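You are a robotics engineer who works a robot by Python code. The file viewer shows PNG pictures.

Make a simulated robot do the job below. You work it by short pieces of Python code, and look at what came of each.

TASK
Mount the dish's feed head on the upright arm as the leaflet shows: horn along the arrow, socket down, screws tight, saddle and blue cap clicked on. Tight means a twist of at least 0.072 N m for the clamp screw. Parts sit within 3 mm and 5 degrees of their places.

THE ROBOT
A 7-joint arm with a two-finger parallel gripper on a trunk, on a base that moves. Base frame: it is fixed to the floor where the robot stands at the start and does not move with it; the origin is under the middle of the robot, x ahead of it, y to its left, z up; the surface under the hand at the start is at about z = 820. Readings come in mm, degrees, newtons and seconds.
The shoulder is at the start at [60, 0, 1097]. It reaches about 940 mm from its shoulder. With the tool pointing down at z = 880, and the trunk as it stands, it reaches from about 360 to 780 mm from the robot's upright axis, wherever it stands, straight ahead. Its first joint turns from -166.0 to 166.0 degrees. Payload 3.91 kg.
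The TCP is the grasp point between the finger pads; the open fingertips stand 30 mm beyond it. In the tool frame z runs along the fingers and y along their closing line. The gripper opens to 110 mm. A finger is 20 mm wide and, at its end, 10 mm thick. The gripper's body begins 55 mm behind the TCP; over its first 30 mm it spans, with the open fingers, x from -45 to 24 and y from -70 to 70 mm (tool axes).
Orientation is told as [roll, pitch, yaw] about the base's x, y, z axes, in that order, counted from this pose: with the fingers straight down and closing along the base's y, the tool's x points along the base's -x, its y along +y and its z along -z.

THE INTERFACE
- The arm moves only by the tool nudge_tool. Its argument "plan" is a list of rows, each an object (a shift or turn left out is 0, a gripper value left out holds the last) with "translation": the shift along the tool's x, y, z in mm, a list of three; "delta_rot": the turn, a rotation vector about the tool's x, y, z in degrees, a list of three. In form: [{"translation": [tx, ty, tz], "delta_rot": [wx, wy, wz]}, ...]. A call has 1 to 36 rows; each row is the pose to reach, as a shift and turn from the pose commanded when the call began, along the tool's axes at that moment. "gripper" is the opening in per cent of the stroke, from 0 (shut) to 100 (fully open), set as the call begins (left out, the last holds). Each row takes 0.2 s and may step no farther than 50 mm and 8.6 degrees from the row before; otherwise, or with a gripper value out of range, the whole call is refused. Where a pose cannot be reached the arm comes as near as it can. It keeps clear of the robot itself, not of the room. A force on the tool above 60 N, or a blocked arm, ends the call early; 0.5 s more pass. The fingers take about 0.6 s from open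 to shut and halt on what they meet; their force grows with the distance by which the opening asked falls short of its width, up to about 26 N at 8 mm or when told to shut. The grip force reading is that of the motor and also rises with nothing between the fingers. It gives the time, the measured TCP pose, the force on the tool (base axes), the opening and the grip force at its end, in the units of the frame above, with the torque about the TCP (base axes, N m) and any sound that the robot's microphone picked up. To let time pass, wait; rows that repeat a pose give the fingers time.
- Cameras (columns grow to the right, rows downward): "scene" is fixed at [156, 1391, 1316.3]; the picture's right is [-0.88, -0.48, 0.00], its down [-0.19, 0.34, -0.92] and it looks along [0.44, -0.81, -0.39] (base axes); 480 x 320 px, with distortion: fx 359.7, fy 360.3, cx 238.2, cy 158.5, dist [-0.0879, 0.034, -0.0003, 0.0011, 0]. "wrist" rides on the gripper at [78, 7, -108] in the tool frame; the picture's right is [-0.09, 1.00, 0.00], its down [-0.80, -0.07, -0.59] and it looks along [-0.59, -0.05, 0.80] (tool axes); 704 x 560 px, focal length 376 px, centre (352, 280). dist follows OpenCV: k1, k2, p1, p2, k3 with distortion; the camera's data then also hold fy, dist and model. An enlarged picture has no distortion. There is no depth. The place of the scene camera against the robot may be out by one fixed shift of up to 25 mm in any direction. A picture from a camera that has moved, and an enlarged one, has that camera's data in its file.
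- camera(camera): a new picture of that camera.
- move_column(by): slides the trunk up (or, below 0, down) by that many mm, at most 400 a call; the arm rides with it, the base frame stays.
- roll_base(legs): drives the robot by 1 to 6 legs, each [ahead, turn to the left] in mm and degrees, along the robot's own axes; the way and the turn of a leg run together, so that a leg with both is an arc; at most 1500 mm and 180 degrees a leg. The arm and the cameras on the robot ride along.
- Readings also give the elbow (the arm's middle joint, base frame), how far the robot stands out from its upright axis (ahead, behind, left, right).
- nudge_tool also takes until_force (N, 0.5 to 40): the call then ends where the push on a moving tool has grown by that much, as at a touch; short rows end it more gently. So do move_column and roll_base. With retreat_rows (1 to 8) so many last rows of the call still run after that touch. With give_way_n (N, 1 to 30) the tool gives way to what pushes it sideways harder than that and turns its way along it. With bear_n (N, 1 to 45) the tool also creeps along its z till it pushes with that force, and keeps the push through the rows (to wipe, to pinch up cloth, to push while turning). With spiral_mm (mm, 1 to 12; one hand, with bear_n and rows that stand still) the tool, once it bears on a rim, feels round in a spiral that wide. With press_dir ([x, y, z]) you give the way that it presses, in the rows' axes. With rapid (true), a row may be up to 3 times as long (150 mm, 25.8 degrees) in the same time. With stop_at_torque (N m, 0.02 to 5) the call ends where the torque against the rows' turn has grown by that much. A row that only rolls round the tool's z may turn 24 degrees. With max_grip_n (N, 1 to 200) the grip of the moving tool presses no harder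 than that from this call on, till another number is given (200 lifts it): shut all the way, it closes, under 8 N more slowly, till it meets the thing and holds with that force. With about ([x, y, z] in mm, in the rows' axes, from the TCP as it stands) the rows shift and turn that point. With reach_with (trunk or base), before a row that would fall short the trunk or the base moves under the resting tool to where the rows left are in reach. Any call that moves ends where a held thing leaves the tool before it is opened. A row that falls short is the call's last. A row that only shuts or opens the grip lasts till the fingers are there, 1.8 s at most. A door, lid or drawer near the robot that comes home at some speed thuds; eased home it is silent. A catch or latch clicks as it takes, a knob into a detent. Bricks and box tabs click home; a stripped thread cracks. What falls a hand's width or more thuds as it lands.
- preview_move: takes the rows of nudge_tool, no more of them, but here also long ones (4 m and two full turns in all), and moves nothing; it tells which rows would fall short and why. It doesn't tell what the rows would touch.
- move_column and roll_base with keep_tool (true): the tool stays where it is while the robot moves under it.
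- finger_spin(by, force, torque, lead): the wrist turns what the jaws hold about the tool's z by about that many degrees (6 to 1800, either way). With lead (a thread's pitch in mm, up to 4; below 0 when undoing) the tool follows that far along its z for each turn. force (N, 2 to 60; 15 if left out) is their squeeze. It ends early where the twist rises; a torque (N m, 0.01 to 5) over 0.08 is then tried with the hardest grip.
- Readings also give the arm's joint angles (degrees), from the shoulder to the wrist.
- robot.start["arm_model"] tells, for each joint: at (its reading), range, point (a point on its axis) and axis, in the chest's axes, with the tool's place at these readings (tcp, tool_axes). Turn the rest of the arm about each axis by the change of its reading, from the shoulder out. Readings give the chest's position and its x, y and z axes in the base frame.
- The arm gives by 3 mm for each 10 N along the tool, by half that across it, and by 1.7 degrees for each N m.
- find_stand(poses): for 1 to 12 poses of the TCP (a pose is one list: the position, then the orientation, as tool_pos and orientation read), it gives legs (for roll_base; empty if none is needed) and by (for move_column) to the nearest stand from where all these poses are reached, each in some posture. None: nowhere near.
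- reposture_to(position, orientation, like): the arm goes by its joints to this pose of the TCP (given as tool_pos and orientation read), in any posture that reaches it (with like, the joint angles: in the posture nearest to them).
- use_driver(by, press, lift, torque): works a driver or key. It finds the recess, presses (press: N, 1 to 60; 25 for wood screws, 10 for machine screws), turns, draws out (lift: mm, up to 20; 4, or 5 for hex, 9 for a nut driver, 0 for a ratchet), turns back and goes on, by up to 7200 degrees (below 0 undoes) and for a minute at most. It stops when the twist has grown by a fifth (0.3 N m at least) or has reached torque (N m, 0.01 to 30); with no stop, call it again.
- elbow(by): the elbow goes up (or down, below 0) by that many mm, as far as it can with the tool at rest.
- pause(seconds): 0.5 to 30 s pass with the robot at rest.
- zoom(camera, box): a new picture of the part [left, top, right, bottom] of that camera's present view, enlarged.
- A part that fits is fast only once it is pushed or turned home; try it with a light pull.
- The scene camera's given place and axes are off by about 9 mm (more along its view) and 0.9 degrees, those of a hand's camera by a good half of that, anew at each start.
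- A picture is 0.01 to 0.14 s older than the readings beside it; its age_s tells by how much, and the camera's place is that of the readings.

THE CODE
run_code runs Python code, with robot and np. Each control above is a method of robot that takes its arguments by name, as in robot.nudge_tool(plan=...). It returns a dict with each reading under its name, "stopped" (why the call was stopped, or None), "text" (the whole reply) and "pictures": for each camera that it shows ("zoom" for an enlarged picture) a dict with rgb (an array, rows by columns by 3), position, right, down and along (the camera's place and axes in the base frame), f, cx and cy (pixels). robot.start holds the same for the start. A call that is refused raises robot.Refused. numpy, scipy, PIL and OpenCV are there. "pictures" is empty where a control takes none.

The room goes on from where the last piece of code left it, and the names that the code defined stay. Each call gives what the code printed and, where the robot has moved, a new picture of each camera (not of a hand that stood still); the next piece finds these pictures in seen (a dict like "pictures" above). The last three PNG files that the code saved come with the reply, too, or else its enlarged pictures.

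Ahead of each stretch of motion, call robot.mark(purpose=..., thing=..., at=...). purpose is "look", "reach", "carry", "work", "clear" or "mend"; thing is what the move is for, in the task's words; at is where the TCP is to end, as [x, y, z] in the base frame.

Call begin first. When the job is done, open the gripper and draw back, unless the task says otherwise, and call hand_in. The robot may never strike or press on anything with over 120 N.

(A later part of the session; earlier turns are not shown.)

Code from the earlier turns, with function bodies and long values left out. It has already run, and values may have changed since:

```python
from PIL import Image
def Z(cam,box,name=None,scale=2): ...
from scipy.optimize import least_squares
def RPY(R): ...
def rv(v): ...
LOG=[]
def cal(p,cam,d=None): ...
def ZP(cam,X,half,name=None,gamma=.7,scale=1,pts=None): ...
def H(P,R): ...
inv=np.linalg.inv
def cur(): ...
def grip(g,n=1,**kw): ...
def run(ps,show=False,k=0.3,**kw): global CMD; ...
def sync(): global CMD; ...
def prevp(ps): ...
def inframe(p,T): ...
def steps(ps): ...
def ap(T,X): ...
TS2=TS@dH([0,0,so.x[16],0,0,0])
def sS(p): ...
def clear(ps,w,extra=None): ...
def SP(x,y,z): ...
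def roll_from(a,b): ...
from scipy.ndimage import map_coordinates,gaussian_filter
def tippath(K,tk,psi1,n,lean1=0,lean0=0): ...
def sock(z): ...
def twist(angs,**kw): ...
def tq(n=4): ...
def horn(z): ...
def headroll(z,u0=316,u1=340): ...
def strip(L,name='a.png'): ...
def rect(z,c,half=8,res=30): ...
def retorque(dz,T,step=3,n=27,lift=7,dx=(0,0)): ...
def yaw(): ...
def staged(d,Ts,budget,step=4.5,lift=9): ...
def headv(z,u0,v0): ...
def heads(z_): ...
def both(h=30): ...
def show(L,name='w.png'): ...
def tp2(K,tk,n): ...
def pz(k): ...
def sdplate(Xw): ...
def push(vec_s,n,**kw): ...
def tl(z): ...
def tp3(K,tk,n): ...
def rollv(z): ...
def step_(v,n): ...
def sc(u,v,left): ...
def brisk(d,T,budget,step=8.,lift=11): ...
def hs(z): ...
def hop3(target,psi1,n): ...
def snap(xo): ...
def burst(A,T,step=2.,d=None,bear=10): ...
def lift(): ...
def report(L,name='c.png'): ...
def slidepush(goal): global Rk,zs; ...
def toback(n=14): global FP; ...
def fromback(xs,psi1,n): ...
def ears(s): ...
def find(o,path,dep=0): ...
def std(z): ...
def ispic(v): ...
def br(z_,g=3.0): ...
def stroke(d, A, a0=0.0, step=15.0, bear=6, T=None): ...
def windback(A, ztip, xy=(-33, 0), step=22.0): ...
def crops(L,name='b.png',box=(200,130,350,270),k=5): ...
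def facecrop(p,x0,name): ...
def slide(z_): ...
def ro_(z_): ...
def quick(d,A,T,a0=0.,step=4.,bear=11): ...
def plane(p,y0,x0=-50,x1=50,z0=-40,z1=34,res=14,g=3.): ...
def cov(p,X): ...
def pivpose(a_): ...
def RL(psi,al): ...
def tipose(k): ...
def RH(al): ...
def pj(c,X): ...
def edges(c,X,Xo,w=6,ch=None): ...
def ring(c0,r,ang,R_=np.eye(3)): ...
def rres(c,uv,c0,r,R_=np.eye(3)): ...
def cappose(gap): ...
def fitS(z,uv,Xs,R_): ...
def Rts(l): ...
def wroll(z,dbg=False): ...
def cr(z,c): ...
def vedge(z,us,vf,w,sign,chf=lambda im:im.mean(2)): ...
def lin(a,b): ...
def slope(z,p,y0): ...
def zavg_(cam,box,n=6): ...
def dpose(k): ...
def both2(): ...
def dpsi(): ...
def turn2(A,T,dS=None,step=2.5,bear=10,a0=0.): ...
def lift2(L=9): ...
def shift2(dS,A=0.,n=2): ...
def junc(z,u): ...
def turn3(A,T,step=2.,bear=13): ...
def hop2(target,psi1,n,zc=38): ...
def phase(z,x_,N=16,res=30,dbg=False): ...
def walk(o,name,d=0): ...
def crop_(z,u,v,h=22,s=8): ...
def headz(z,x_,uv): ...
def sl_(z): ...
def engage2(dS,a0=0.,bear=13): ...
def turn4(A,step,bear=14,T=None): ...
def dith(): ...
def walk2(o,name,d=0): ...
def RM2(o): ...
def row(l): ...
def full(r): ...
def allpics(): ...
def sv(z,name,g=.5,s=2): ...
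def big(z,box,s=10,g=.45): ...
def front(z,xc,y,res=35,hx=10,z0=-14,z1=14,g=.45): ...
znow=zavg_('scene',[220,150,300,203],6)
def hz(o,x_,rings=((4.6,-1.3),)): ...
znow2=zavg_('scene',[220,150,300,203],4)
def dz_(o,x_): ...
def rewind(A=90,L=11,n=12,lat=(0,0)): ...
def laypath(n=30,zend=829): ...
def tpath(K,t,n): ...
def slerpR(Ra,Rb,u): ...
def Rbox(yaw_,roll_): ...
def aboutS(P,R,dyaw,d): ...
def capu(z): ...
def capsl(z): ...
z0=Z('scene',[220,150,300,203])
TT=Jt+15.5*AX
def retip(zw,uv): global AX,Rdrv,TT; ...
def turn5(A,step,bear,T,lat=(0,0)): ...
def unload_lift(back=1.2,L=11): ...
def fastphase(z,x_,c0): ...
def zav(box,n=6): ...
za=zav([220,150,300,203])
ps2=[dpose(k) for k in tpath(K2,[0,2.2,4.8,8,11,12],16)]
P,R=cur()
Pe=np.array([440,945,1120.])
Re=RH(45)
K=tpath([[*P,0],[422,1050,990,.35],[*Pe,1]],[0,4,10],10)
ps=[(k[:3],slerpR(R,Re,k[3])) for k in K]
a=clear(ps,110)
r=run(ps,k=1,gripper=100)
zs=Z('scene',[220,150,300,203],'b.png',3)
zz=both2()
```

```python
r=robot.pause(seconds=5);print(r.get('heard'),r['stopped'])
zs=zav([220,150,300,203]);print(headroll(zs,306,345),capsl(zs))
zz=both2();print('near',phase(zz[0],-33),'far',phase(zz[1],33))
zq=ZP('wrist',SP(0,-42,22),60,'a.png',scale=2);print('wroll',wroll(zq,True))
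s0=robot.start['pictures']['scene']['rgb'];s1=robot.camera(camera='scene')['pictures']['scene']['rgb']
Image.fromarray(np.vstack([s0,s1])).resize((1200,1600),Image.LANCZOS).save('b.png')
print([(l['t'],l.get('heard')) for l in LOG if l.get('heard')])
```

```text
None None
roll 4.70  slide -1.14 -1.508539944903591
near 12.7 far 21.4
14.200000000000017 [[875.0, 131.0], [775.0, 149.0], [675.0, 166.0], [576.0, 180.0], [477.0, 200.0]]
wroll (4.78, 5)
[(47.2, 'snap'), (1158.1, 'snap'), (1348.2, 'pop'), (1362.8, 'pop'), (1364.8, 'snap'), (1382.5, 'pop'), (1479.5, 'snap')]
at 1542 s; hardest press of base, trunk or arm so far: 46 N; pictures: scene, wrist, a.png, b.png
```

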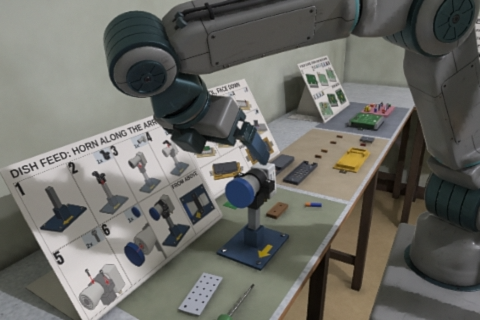

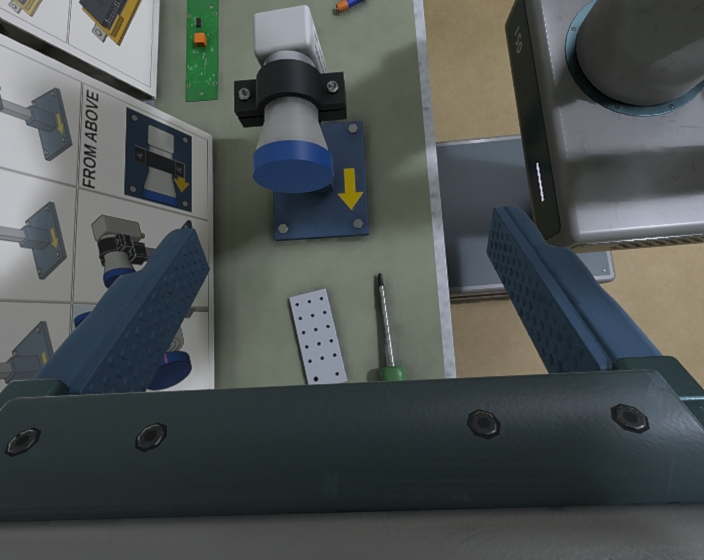

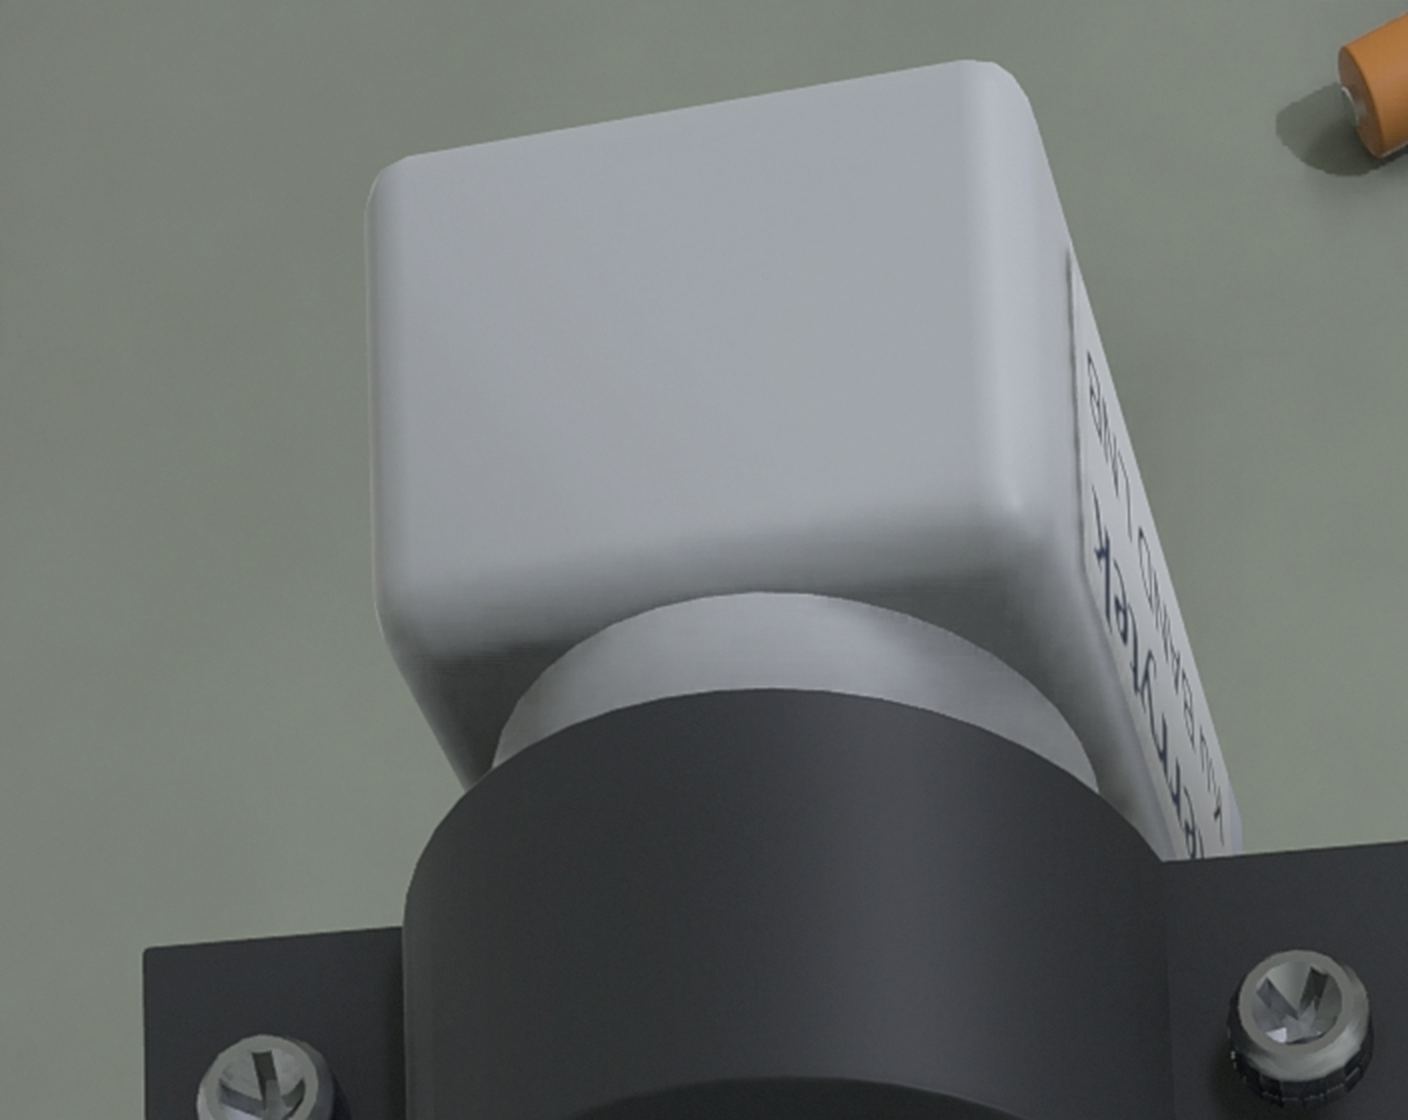

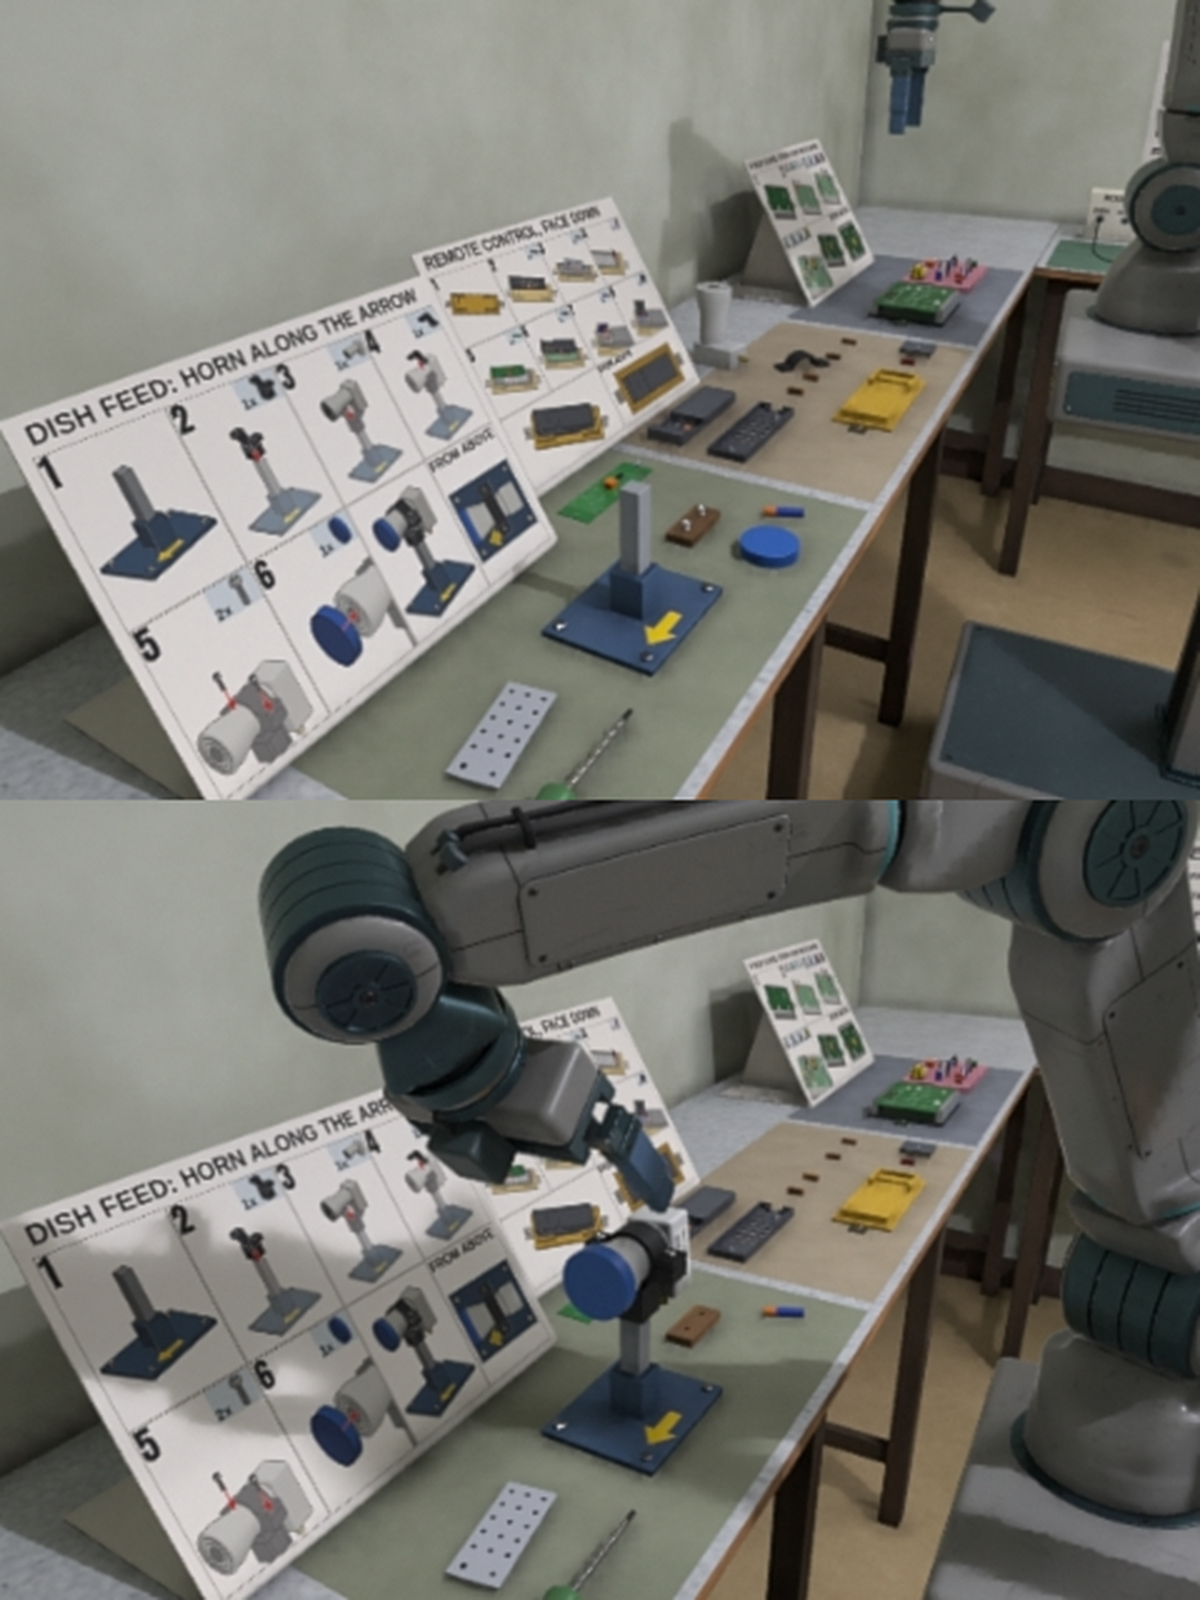

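```python
for l in LOG:
    if 1340<l['t']<1400 or 1470<l['t']<1495 or 1150<l['t']<1170:
        print(l['t'],np.round(ap(inv(TS2),np.array(l['tool_pos'])),1),'F',l['force'],'T',l['ft_torque'],'w',l.get('width'),l.get('heard'),(l['stopped'] or '')[:40])
for l in LOG:
    if l.get('heard') and l['t']>1300: print(l['t'],l.get('text','')[-400:])
```

```text
1150.3 [ -1.  101.3   1.1] F [-0.4, -0.3, 0.1] T [0.02, 0.0, 0.04] w 58.2 None 
1153.0 [-0.6 85.7  1.7] F [1.1, 8.5, -4.3] T [0.27, -0.07, -0.01] w 58.2 None 
1153.6 [-0.6 85.8  1.8] F [-0.4, 5.0, -5.5] T [0.2, -0.01, -0.03] w 58.2 None 
1157.7 [-0.6 85.5  1.7] F [1.6, 9.5, -2.5] T [0.19, -0.03, 0.07] w 58.2 None 
1158.1 [-0.8 85.4  1.5] F [0.7, 12.3, -1.3] T [0.1, -0.04, 0.04] w 58.2 snap 
1159.0 [ 0.6 83.7  1.9] F [-4.5, -2.3, -4.3] T [0.1, 0.01, 0.1] w 58.2 None 
1162.2 [ 0.4 83.9  1.9] F [0.9, -2.3, -5.0] T [0.14, -0.03, 0.13] w 58.2 None 
1167.2 [-0.4 85.2  1. ] F [0.2, 0.4, 0.0] T [0.03, -0.02, 0.0] w 73.2 None 
1168.3 [-0.4 85.2  0.9] F [-0.1, -0.4, 2.6] T [-0.1, 0.02, -0.01] w 58.0 None 
1169.0 [-0.5 85.3  0.9] F [2.4, -8.3, 0.7] T [-0.12, 0.03, 0.09] w 58.0 None 
1344.0 [-31.  -11.6 195.5] F [-0.8, 0.2, 0.4] T [-0.08, 0.15, 0.21] w 31.2 None stopped in row 5: the torque grew by the
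1348.2 [-29.6 -11.7 206.2] F [-0.2, -0.4, -1.3] T [-0.01, -0.02, -0.01] w 31.2 pop 
1353.2 [ -75.1  300.5 -128.4] F [0.0, 1.4, -0.2] T [0.05, 0.04, 0.0] w 31.2 None 
1354.5 [ -72.1  302.1 -133.2] F [0.4, 0.1, 0.4] T [0.01, 0.01, 0.03] w 31.2 None stopped in row 3: the force on the tool 
1355.0 [ -74.1  301.8 -132.2] F [0.5, 0.5, -0.1] T [-0.01, 0.01, -0.02] w 52.6 None 
1358.9 [  5.5 -45.3  69.7] F [0.0, -0.2, 0.0] T [0.04, 0.01, 0.02] w 68.4 None 
1360.2 [ -0.7 -44.8   7.2] F [-0.2, 0.7, -0.6] T [0.01, -0.03, -0.02] w 57.3 None 
1361.2 [ -1.  -45.8   6.9] F [-1.1, -0.2, 0.2] T [-0.17, 0.02, 0.0] w 43.8 None 
1362.8 [  0.8 -43.9  21.2] F [-0.1, -0.2, -2.1] T [-0.07, 0.04, -0.03] w 43.8 pop 
1364.8 [  1.2 -44.9   8. ] F [0.1, -0.6, 8.0] T [0.08, 0.02, -0.03] w 43.8 snap 
1365.5 [  1.1 -44.8   8.1] F [-0.4, -1.1, -2.6] T [0.13, -0.13, -0.02] w 43.8 None 
1365.9 [  1.1 -44.8   8.1] F [-0.4, -0.4, -5.3] T [-0.09, -0.09, 0.01] w 43.8 None 
1366.8 [  1.1 -44.7   8.1] F [-1.0, -5.4, 1.8] T [0.1, 0.03, 0.09] w 43.8 None 
1367.4 [  1.1 -44.4   8.2] F [-2.4, -13.1, -1.0] T [0.14, -0.03, 0.15] w 43.8 None 
1368.0 [ -0.1 -42.6   7.4] F [-3.2, -21.5, -0.1] T [0.02, -0.02, 0.12] w 43.8 None 
1368.6 [  0.4 -43.3   8.1] F [-2.1, -26.7, -0.7] T [-0.11, -0.01, 0.17] w 43.8 None 
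1369.2 [  0.4 -42.5   9.2] F [-1.2, -32.6, -1.5] T [-0.04, -0.02, 0.23] w 43.8 None 
1370.0 [  0.3 -41.8   7.3] F [-1.3, -32.6, -3.3] T [-0.15, -0.03, 0.15] w 43.8 None 
1370.7 [  0.5 -39.3   7.4] F [-4.3, -32.7, 0.5] T [-0.17, -0.06, 0.2] w 43.9 None 
1371.4 [  0.4 -38.    7.6] F [-2.7, -31.0, -1.3] T [-0.14, -0.04, 0.22] w 43.8 None 
1372.1 [  1.  -37.    6.4] F [-1.7, -31.3, -2.4] T [-0.13, 0.0, 0.1] w 43.8 None 
1373.4 [  1.5 -36.6   8.6] F [3.4, 2.8, -0.1] T [-0.14, -0.01, -0.12] w 43.8 None 
1374.2 [  1.7 -37.    8.4] F [1.2, 20.3, -0.3] T [-0.21, 0.02, -0.12] w 43.8 None 
1374.7 [  1.4 -37.5   6.8] F [0.1, 22.5, 0.2] T [-0.15, 0.03, -0.07] w 43.8 None 
1375.6 [  0.4 -37.9   7.5] F [-0.7, 22.0, -1.4] T [-0.12, 0.05, -0.03] w 43.8 None 
1376.7 [  0.3 -38.2   7.7] F [0.0, -0.1, -0.1] T [0.05, -0.04, 0.17] w 43.8 None 
1378.7 [  4.8 -39.9  71.6] F [-0.3, -0.1, -0.7] T [0.01, 0.01, -0.02] w 76.7 None 
1381.2 [ 3.2 69.9 16.7] F [-0.6, -0.6, 0.4] T [-0.01, 0.02, 0.01] w 76.7 None 
1381.8 [ 0.6 71.8 16.4] F [0.2, -0.3, -0.2] T [-0.02, -0.01, -0.02] w 63.7 None 
1382.5 [ 0.6 72.1 16.3] F [-1.5, -0.3, 0.9] T [0.0, 0.04, 0.01] w 58.5 pop 
1383.4 [-1.  73.2 16.4] F [-0.5, -0.7, 0.1] T [-0.02, 0.0, -0.01] w 58.5 None 
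1387.7 [ 1.6 72.5 17.9] F [-3.9, 1.5, 1.2] T [-0.04, 0.07, -0.01] w 58.5 None 
1391.5 [ 1.4 72.4 17.9] F [-0.2, 4.2, 1.2] T [0.01, 0.02, 0.0] w 58.5 None 
1394.7 [ 1.3 72.2 17.9] F [-1.4, 1.4, 0.4] T [-0.03, 0.04, 0.0] w 58.5 None 
1395.4 [ 1.1 71.3 17.4] F [-1.0, -0.2, 0.3] T [0.01, -0.01, 0.02] w 72.2 None 
1398.8 [ 0.9 71.7 17.4] F [0.0, 0.4, 0.3] T [-0.02, 0.0, 0.02] w 72.2 None 
1472.4 [ -71.6  301.5 -131.2] F [-0.4, -1.5, -1.2] T [0.06, 0.01, 0.02] w 32.6 None 
1473.6 [ -69.9  301.4 -131.4] F [-0.3, -1.0, 0.7] T [-0.05, 0.01, 0.02] w 32.6 None stopped in row 3: the force on the tool 
1474.2 [ -73.6  301.8 -132.6] F [0.1, 0.9, -0.4] T [0.04, -0.04, -0.01] w 52.6 None 
1475.3 [-72.5 300.7 -91.7] F [0.4, 0.0, -0.3] T [-0.03, 0.01, 0.02] w 52.6 None 
1477.9 [  1.5 102.3  13.7] F [0.5, 0.4, -0.3] T [-0.02, -0.01, -0.01] w 0.0 None 
1479.5 [ 1.5 94.6 14.2] F [1.8, 11.0, -1.4] T [0.39, -0.03, -0.05] w 0.0 snap 
1482.9 [ 2.9 94.3 13.5] F [-0.4, 13.7, -2.2] T [0.43, -0.01, -0.05] w 0.0 None 
1485.5 [ 2.8 92.7 13.8] F [0.7, 16.3, -3.0] T [0.49, -0.02, -0.01] w 0.0 None 
1487.4 [ 2.5 92.4 13.3] F [3.4, 22.2, -3.0] T [0.64, -0.06, -0.01] w 0.0 None 
1492.2 [ 1.7 92.5  8. ] F [0.6, 29.7, 5.1] T [0.14, 0.05, -0.1] w 0.0 None 
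1493.5 [ 1.5 93.5 10.9] F [1.7, 29.3, -4.4] T [0.76, -0.07, 0.0] w 0.0 None 
1494.8 [ 1.4 93.3 10.5] F [1.4, 32.0, -4.2] T [0.81, 0.0, -0.03] w 0.0 None 
1348.2 2, 660.2, 1366.2]
joints allow a turn about the tool's z of: [300.0, -40.0]
trunk travel left (down, up): [-434.0, 176.0]
robot x, y, heading: [28.4, 673.6, -2.1]
stands out: [516.0, 250.0, 277.0, 258.0]
chest position: [26.4, 669.2, 987.9]
chest axes: [[0.9994, -0.0354, -0.0001], [0.0354, 0.9994, 0.0], [0.0001, 0.0, 1.0]]
heard: pop
hardest press of base, trunk or arm so far: 46 N
stops so far: 4
1362.8 8, 1359.2]
joints allow a turn about the tool's z of: [260.0, -90.0]
trunk travel left (down, up): [-434.0, 176.0]
robot x, y, heading: [28.4, 673.6, -2.1]
stands out: [509.0, 250.0, 277.0, 258.0]
chest position: [26.4, 669.3, 988.0]
chest axes: [[0.9994, -0.0353, -0.0001], [0.0353, 0.9994, -0.0001], [0.0001, 0.0001, 1.0]]
heard: pop
hardest press of base, trunk or arm so far: 46 N
stops so far: 4
1364.8 , 1356.3]
joints allow a turn about the tool's z of: [260.0, -90.0]
trunk travel left (down, up): [-434.0, 176.0]
robot x, y, heading: [28.3, 673.6, -2.1]
stands out: [508.0, 250.0, 277.0, 258.0]
chest position: [25.8, 669.1, 988.2]
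chest axes: [[0.9994, -0.0354, 0.0005], [0.0354, 0.9994, 0.0001], [-0.0005, -0.0001, 1.0]]
heard: snap
hardest press of base, trunk or arm so far: 46 N
stops so far: 4
1382.5 , 767.1, 1332.5]
joints allow a turn about the tool's z of: [300.0, -140.0]
trunk travel left (down, up): [-434.0, 176.0]
robot x, y, heading: [28.4, 673.5, -2.1]
stands out: [504.0, 250.0, 354.0, 258.0]
chest position: [26.0, 669.2, 988.7]
chest axes: [[0.9994, -0.0353, 0.0], [0.0353, 0.9994, -0.0002], [0.0, 0.0002, 1.0]]
heard: pop
hardest press of base, trunk or arm so far: 46 N
stops so far: 4
1479.5 7.0, 1307.2]
joints allow a turn about the tool's z of: [300.0, -130.0]
trunk travel left (down, up): [-433.0, 177.0]
robot x, y, heading: [28.4, 673.6, -2.0]
stands out: [501.0, 250.0, 423.0, 258.0]
chest position: [26.4, 668.8, 987.8]
chest axes: [[0.9994, -0.0339, 0.0], [0.0339, 0.9994, -0.0014], [0.0001, 0.0014, 1.0]]
heard: snap
hardest press of base, trunk or arm so far: 46 N
stops so far: 4
at 1542 s; hardest press of base, trunk or arm so far: 46 N; pictures: none, as the robot has not moved
```

```python
def edgepos(z,p0,p1,half=4,n=20,chf=lambda im:im.mean(2)):
    im=gaussian_filter(chf(np.array(z['rgb'],float)),.6);p0=np.array(p0,float);p1=np.array(p1,float);t=(p1-p0)/np.linalg.norm(p1-p0);nn=np.array([-t[1],t[0]])
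    s=np.arange(-half,half,.05);out=[]
    for u in np.linspace(0,1,n):
        q=p0+(p1-p0)*u
        pr=np.mean([map_coordinates(im,[q[1]+s*nn[1]+k*t[1]-.5,q[0]+s*nn[0]+k*t[0]-.5],order=3) for k in (-1,0,1)],0);g=np.abs(np.gradient(pr));out.append(q+nn*s[g.argmax()])
    return np.array(out),nn
E={'ear bottom':((890,797),(915,780)),'ear right':((981,630),(981,690)),'ear front bottom':((800,783),(865,799)),'socket right':((789,890),(788,935))}
for nm,(a_,b_) in E.items():
    o=[]
    for z in (znow,znow2,z0,za,zs):
        p,nn=edgepos(z,np.array(a_)/3,np.array(b_)/3,n=8);o.append(np.median((p-np.array(a_)/3)@nn))
    print(nm,np.round(o,2))
# feed head's rotation from the box's edges (wrist), with the base plate and saddle as the reference
cw=inframe(cal(zq,'w'),TS2)
def pl(c,p):
    d=np.array([c['along']+c['right']*(u-c['cx'])/c['f']+c['down']*(v-c['cy'])/c['f'] for u,v in p]);d/=np.linalg.norm(d,axis=1)[:,None]
    w=np.ones(len(d))
    for _ in range(5):
        n_=np.linalg.svd(d*w[:,None])[2][-1];e=d@n_*c['f'];w=1/np.sqrt(1+(e/.2)**2)
    return n_,np.std(e)
blu=lambda im:im[...,2]-.55*im[...,0]
L=[]
for nm,a_,b_,ax,chf in (('top back',(430,152),(945,63),0,blu),('left top',(367,235),(374,580),1,blu),('right back',(1040,135),(1225,770),2,blu)):
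    p,_=edgepos(zq,np.array(a_)/2,np.array(b_)/2,half=3.5,n=40,chf=chf);n_,e=pl(cw,p);L.append((n_,ax));print(nm,np.degrees(n_[ax]).round(2),n_,round(e,2))
zp=ZP('wrist',SP(0,0,-60),230,'a.png',scale=2)
```

```text
ear bottom [-1.08 -1.1  -1.1  -1.22 -1.2 ]
ear right [-0.03 -0.1  -0.03 -0.15 -0.15]
ear front bottom [0.77 0.75 0.58 0.65 0.65]
socket right [-0.13 -0.13 -0.23 -0.28 -0.25]
top back 3.58 [ 0.06 -0.7   0.71] 0.06
left top -0.31 [-0.96 -0.01 -0.29] 0.11
right back -4.68 [ 0.97  0.21 -0.08] 0.03
at 1542 s; hardest press of base, trunk or arm so far: 46 N; pictures: a.png
```

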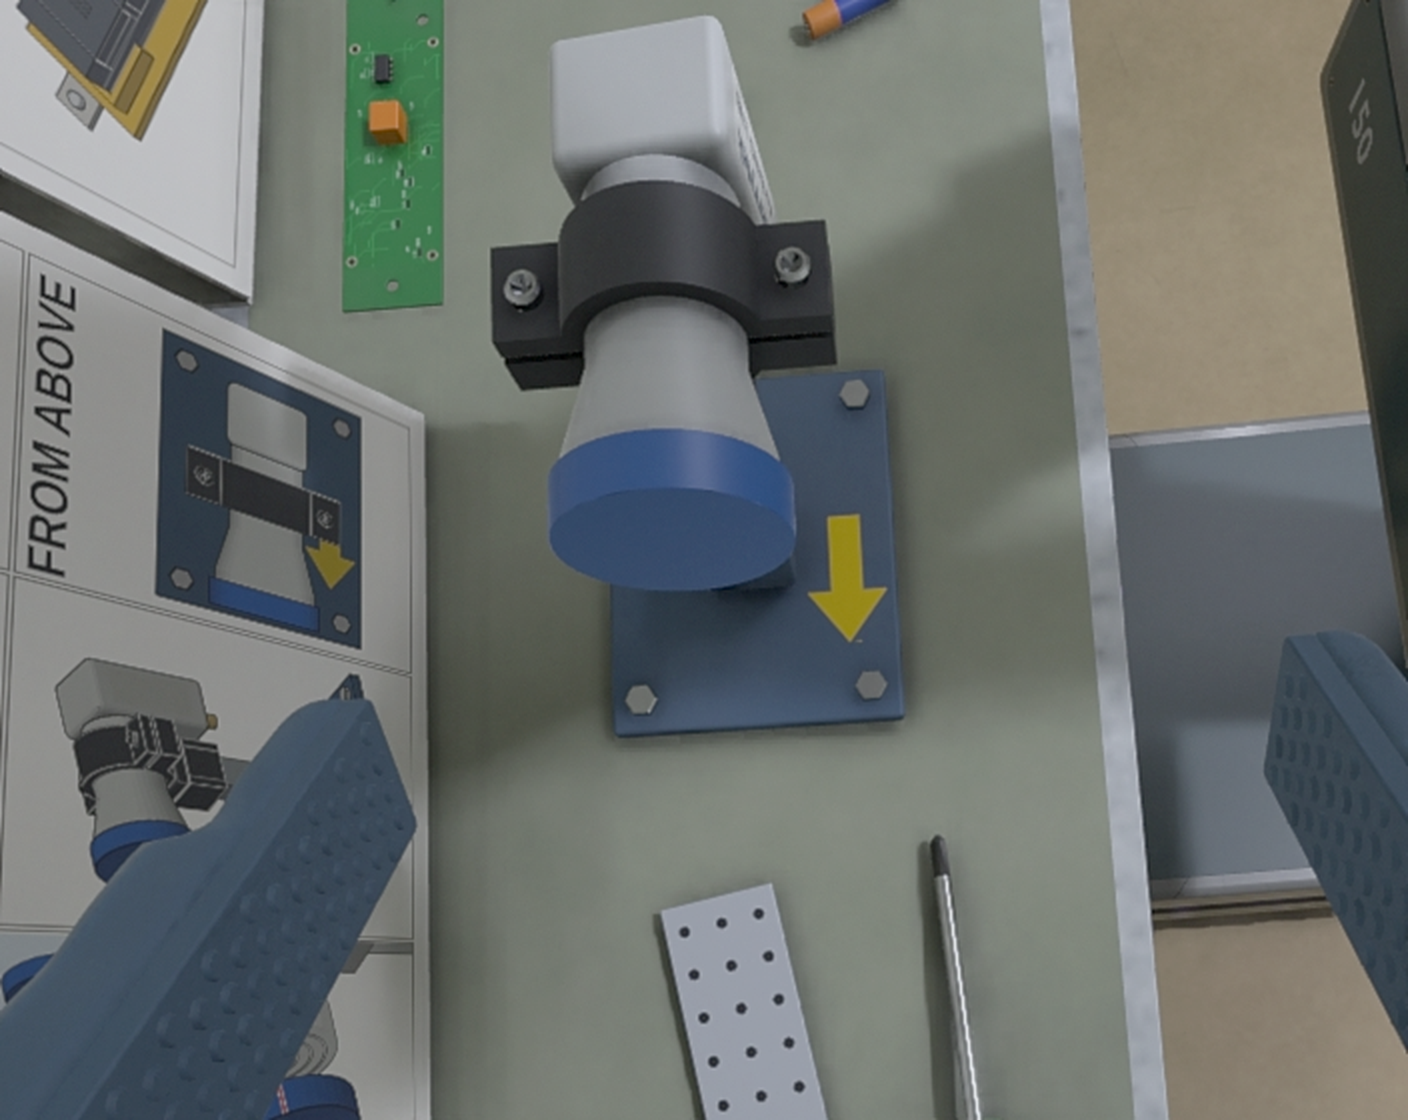

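```python
cp=inframe(cal(zp,'w'),TS2);gr=lambda im:im.mean(2);red=lambda im:im[...,0]
def zedge(a_,b_,chf,half=3):
    # re-take a sharp zoom round an edge picked in zp
    W=robot.camera(camera='wrist')['pictures']['wrist']
    def toW(q):
        d=zp['along']+zp['right']*(q[0]/2-zp['cx'])/zp['f']+zp['down']*(q[1]/2-zp['cy'])/zp['f'];return d
    da,db=toW(a_),toW(b_);pr_=lambda c,d:np.array([c['cx']+c['f']*(d@c['right'])/(d@c['along']),c['cy']+c['f']*(d@c['down'])/(d@c['along'])])
    A,B_=pr_(W,da),pr_(W,db);m=(A+B_)/2;h=max(35,abs(A-B_)[0]*.6,abs(A-B_)[1]*.75)
    z=Z('wrist',[int(m[0]-h),int(m[1]-h*.8),int(m[0]+h),int(m[1]+h*.8)])
    p,_=edgepos(z,pr_(z,da),pr_(z,db),half=half*z['f']/zp['f']/2,n=40,chf=chf);return pl(inframe(cal(z,'w'),TS2),p)
REF=[]
for nm,a_,b_,ax,chf in (('plate front',(635,736),(890,719),0,blu),('plate right',(885,385),(903,705),1,red),('plate left',(612,590),(615,725),1,red),('plate back',(770,378),(875,370.5),0,red),('saddle L',(526,389),(574,385),0,gr),('saddle R',(760,369),(830,364),0,gr)):
    n_,e=zedge(a_,b_,chf,4);REF.append((n_,ax));print(nm,np.degrees(n_[ax]).round(2),n_,round(e,2))
s=least_squares(lambda k:[np.degrees((rv(k)@n_)[ax]) for n_,ax in REF]+list(k*.15),np.zeros(3),loss='cauchy',f_scale=.15);dR=rv(s.x);print('cam corr',s.x,s.fun.round(2))
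cs_=sS(za);LS=[]
for nm,a_,b_,ax,chf in (('scene top back',(715,222),(815,232),0,blu),('scene top left',(570,291),(665,227),1,blu)):
    p,_=edgepos(za,np.array(a_)/3,np.array(b_)/3,half=2.5,n=25,chf=chf);n_,e=pl(cs_,p);LS.append((n_,ax));print(nm,np.degrees(n_[ax]).round(2),n_,round(e,2))
for D in (np.eye(3),dR):
    f_=lambda k:[np.degrees((D@n_)@rv(k)[:,ax]) for n_,ax in L]+[.3*np.degrees(n_@rv(k)[:,ax]) for n_,ax in LS]+[2*(np.degrees(rv(k)[0,2]+.52*rv(k)[1,2])-4.69)]
    s=least_squares(f_,[0,4.7,0],loss='cauchy',f_scale=.2);print('rot',s.x,'total',np.linalg.norm(s.x).round(2),s.fun.round(2))
```

```text
plate front 0.11 [ 0.    0.97 -0.26] 2.46
plate right -0.11 [ 1.   -0.   -0.01] 0.24
plate left 0.11 [-0.97  0.   -0.25] 0.33
plate back 0.09 [ 0.    0.85 -0.52] 0.14
saddle L 0.25 [ 0.   -0.85  0.52] 0.14
saddle R -0.21 [-0.    0.85 -0.52] 0.6
cam corr [ 0.05 -0.49  0.13] [ 0.11  0.02 -0.    0.23  0.1  -0.06  0.01 -0.07  0.02]
scene top back 4.14 [ 0.07 -0.39  0.92] 0.79
scene top left 0.3 [0.66 0.01 0.75] 0.07
rot [0.02 4.71 0.33] total 4.72 [-0.   -0.01 -0.09 -0.09  0.03  0.02]
rot [-0.54  4.39  0.27] total 4.43 [ 0.03  0.01  0.21  0.   -0.09 -0.04]
at 1542 s; hardest press of base, trunk or arm so far: 46 N; pictures: 3543_zoom.png, 3545_zoom.png, 3547_zoom.png
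```

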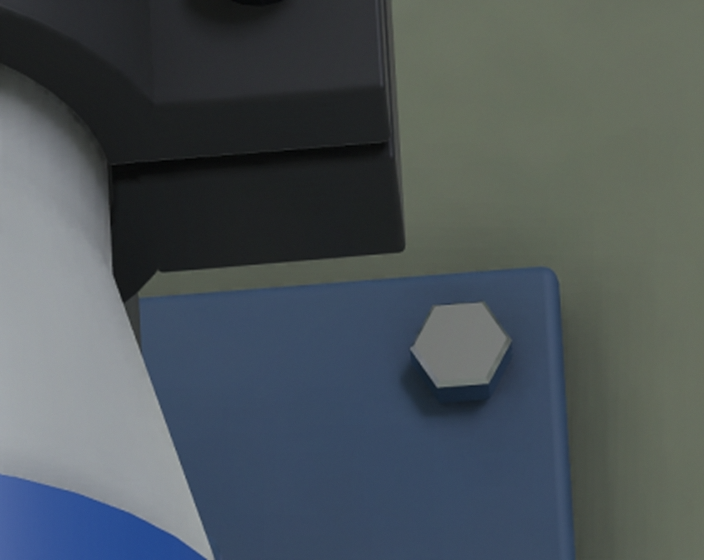

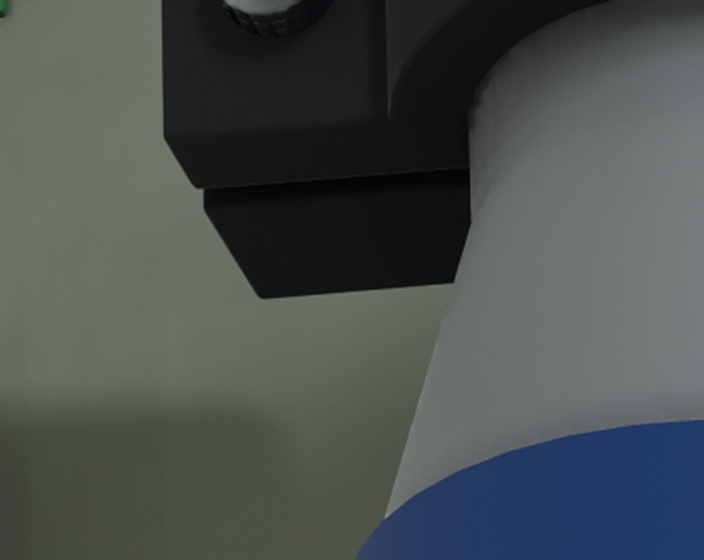

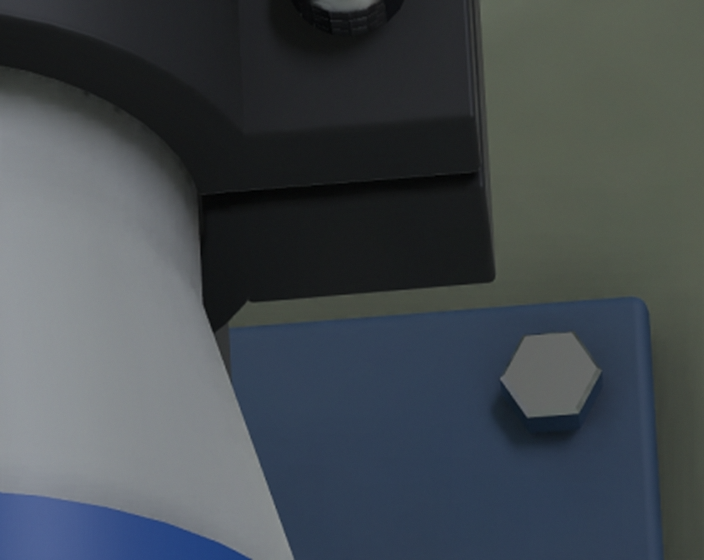

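Request:
hand_in()

```text
Handed in.
```

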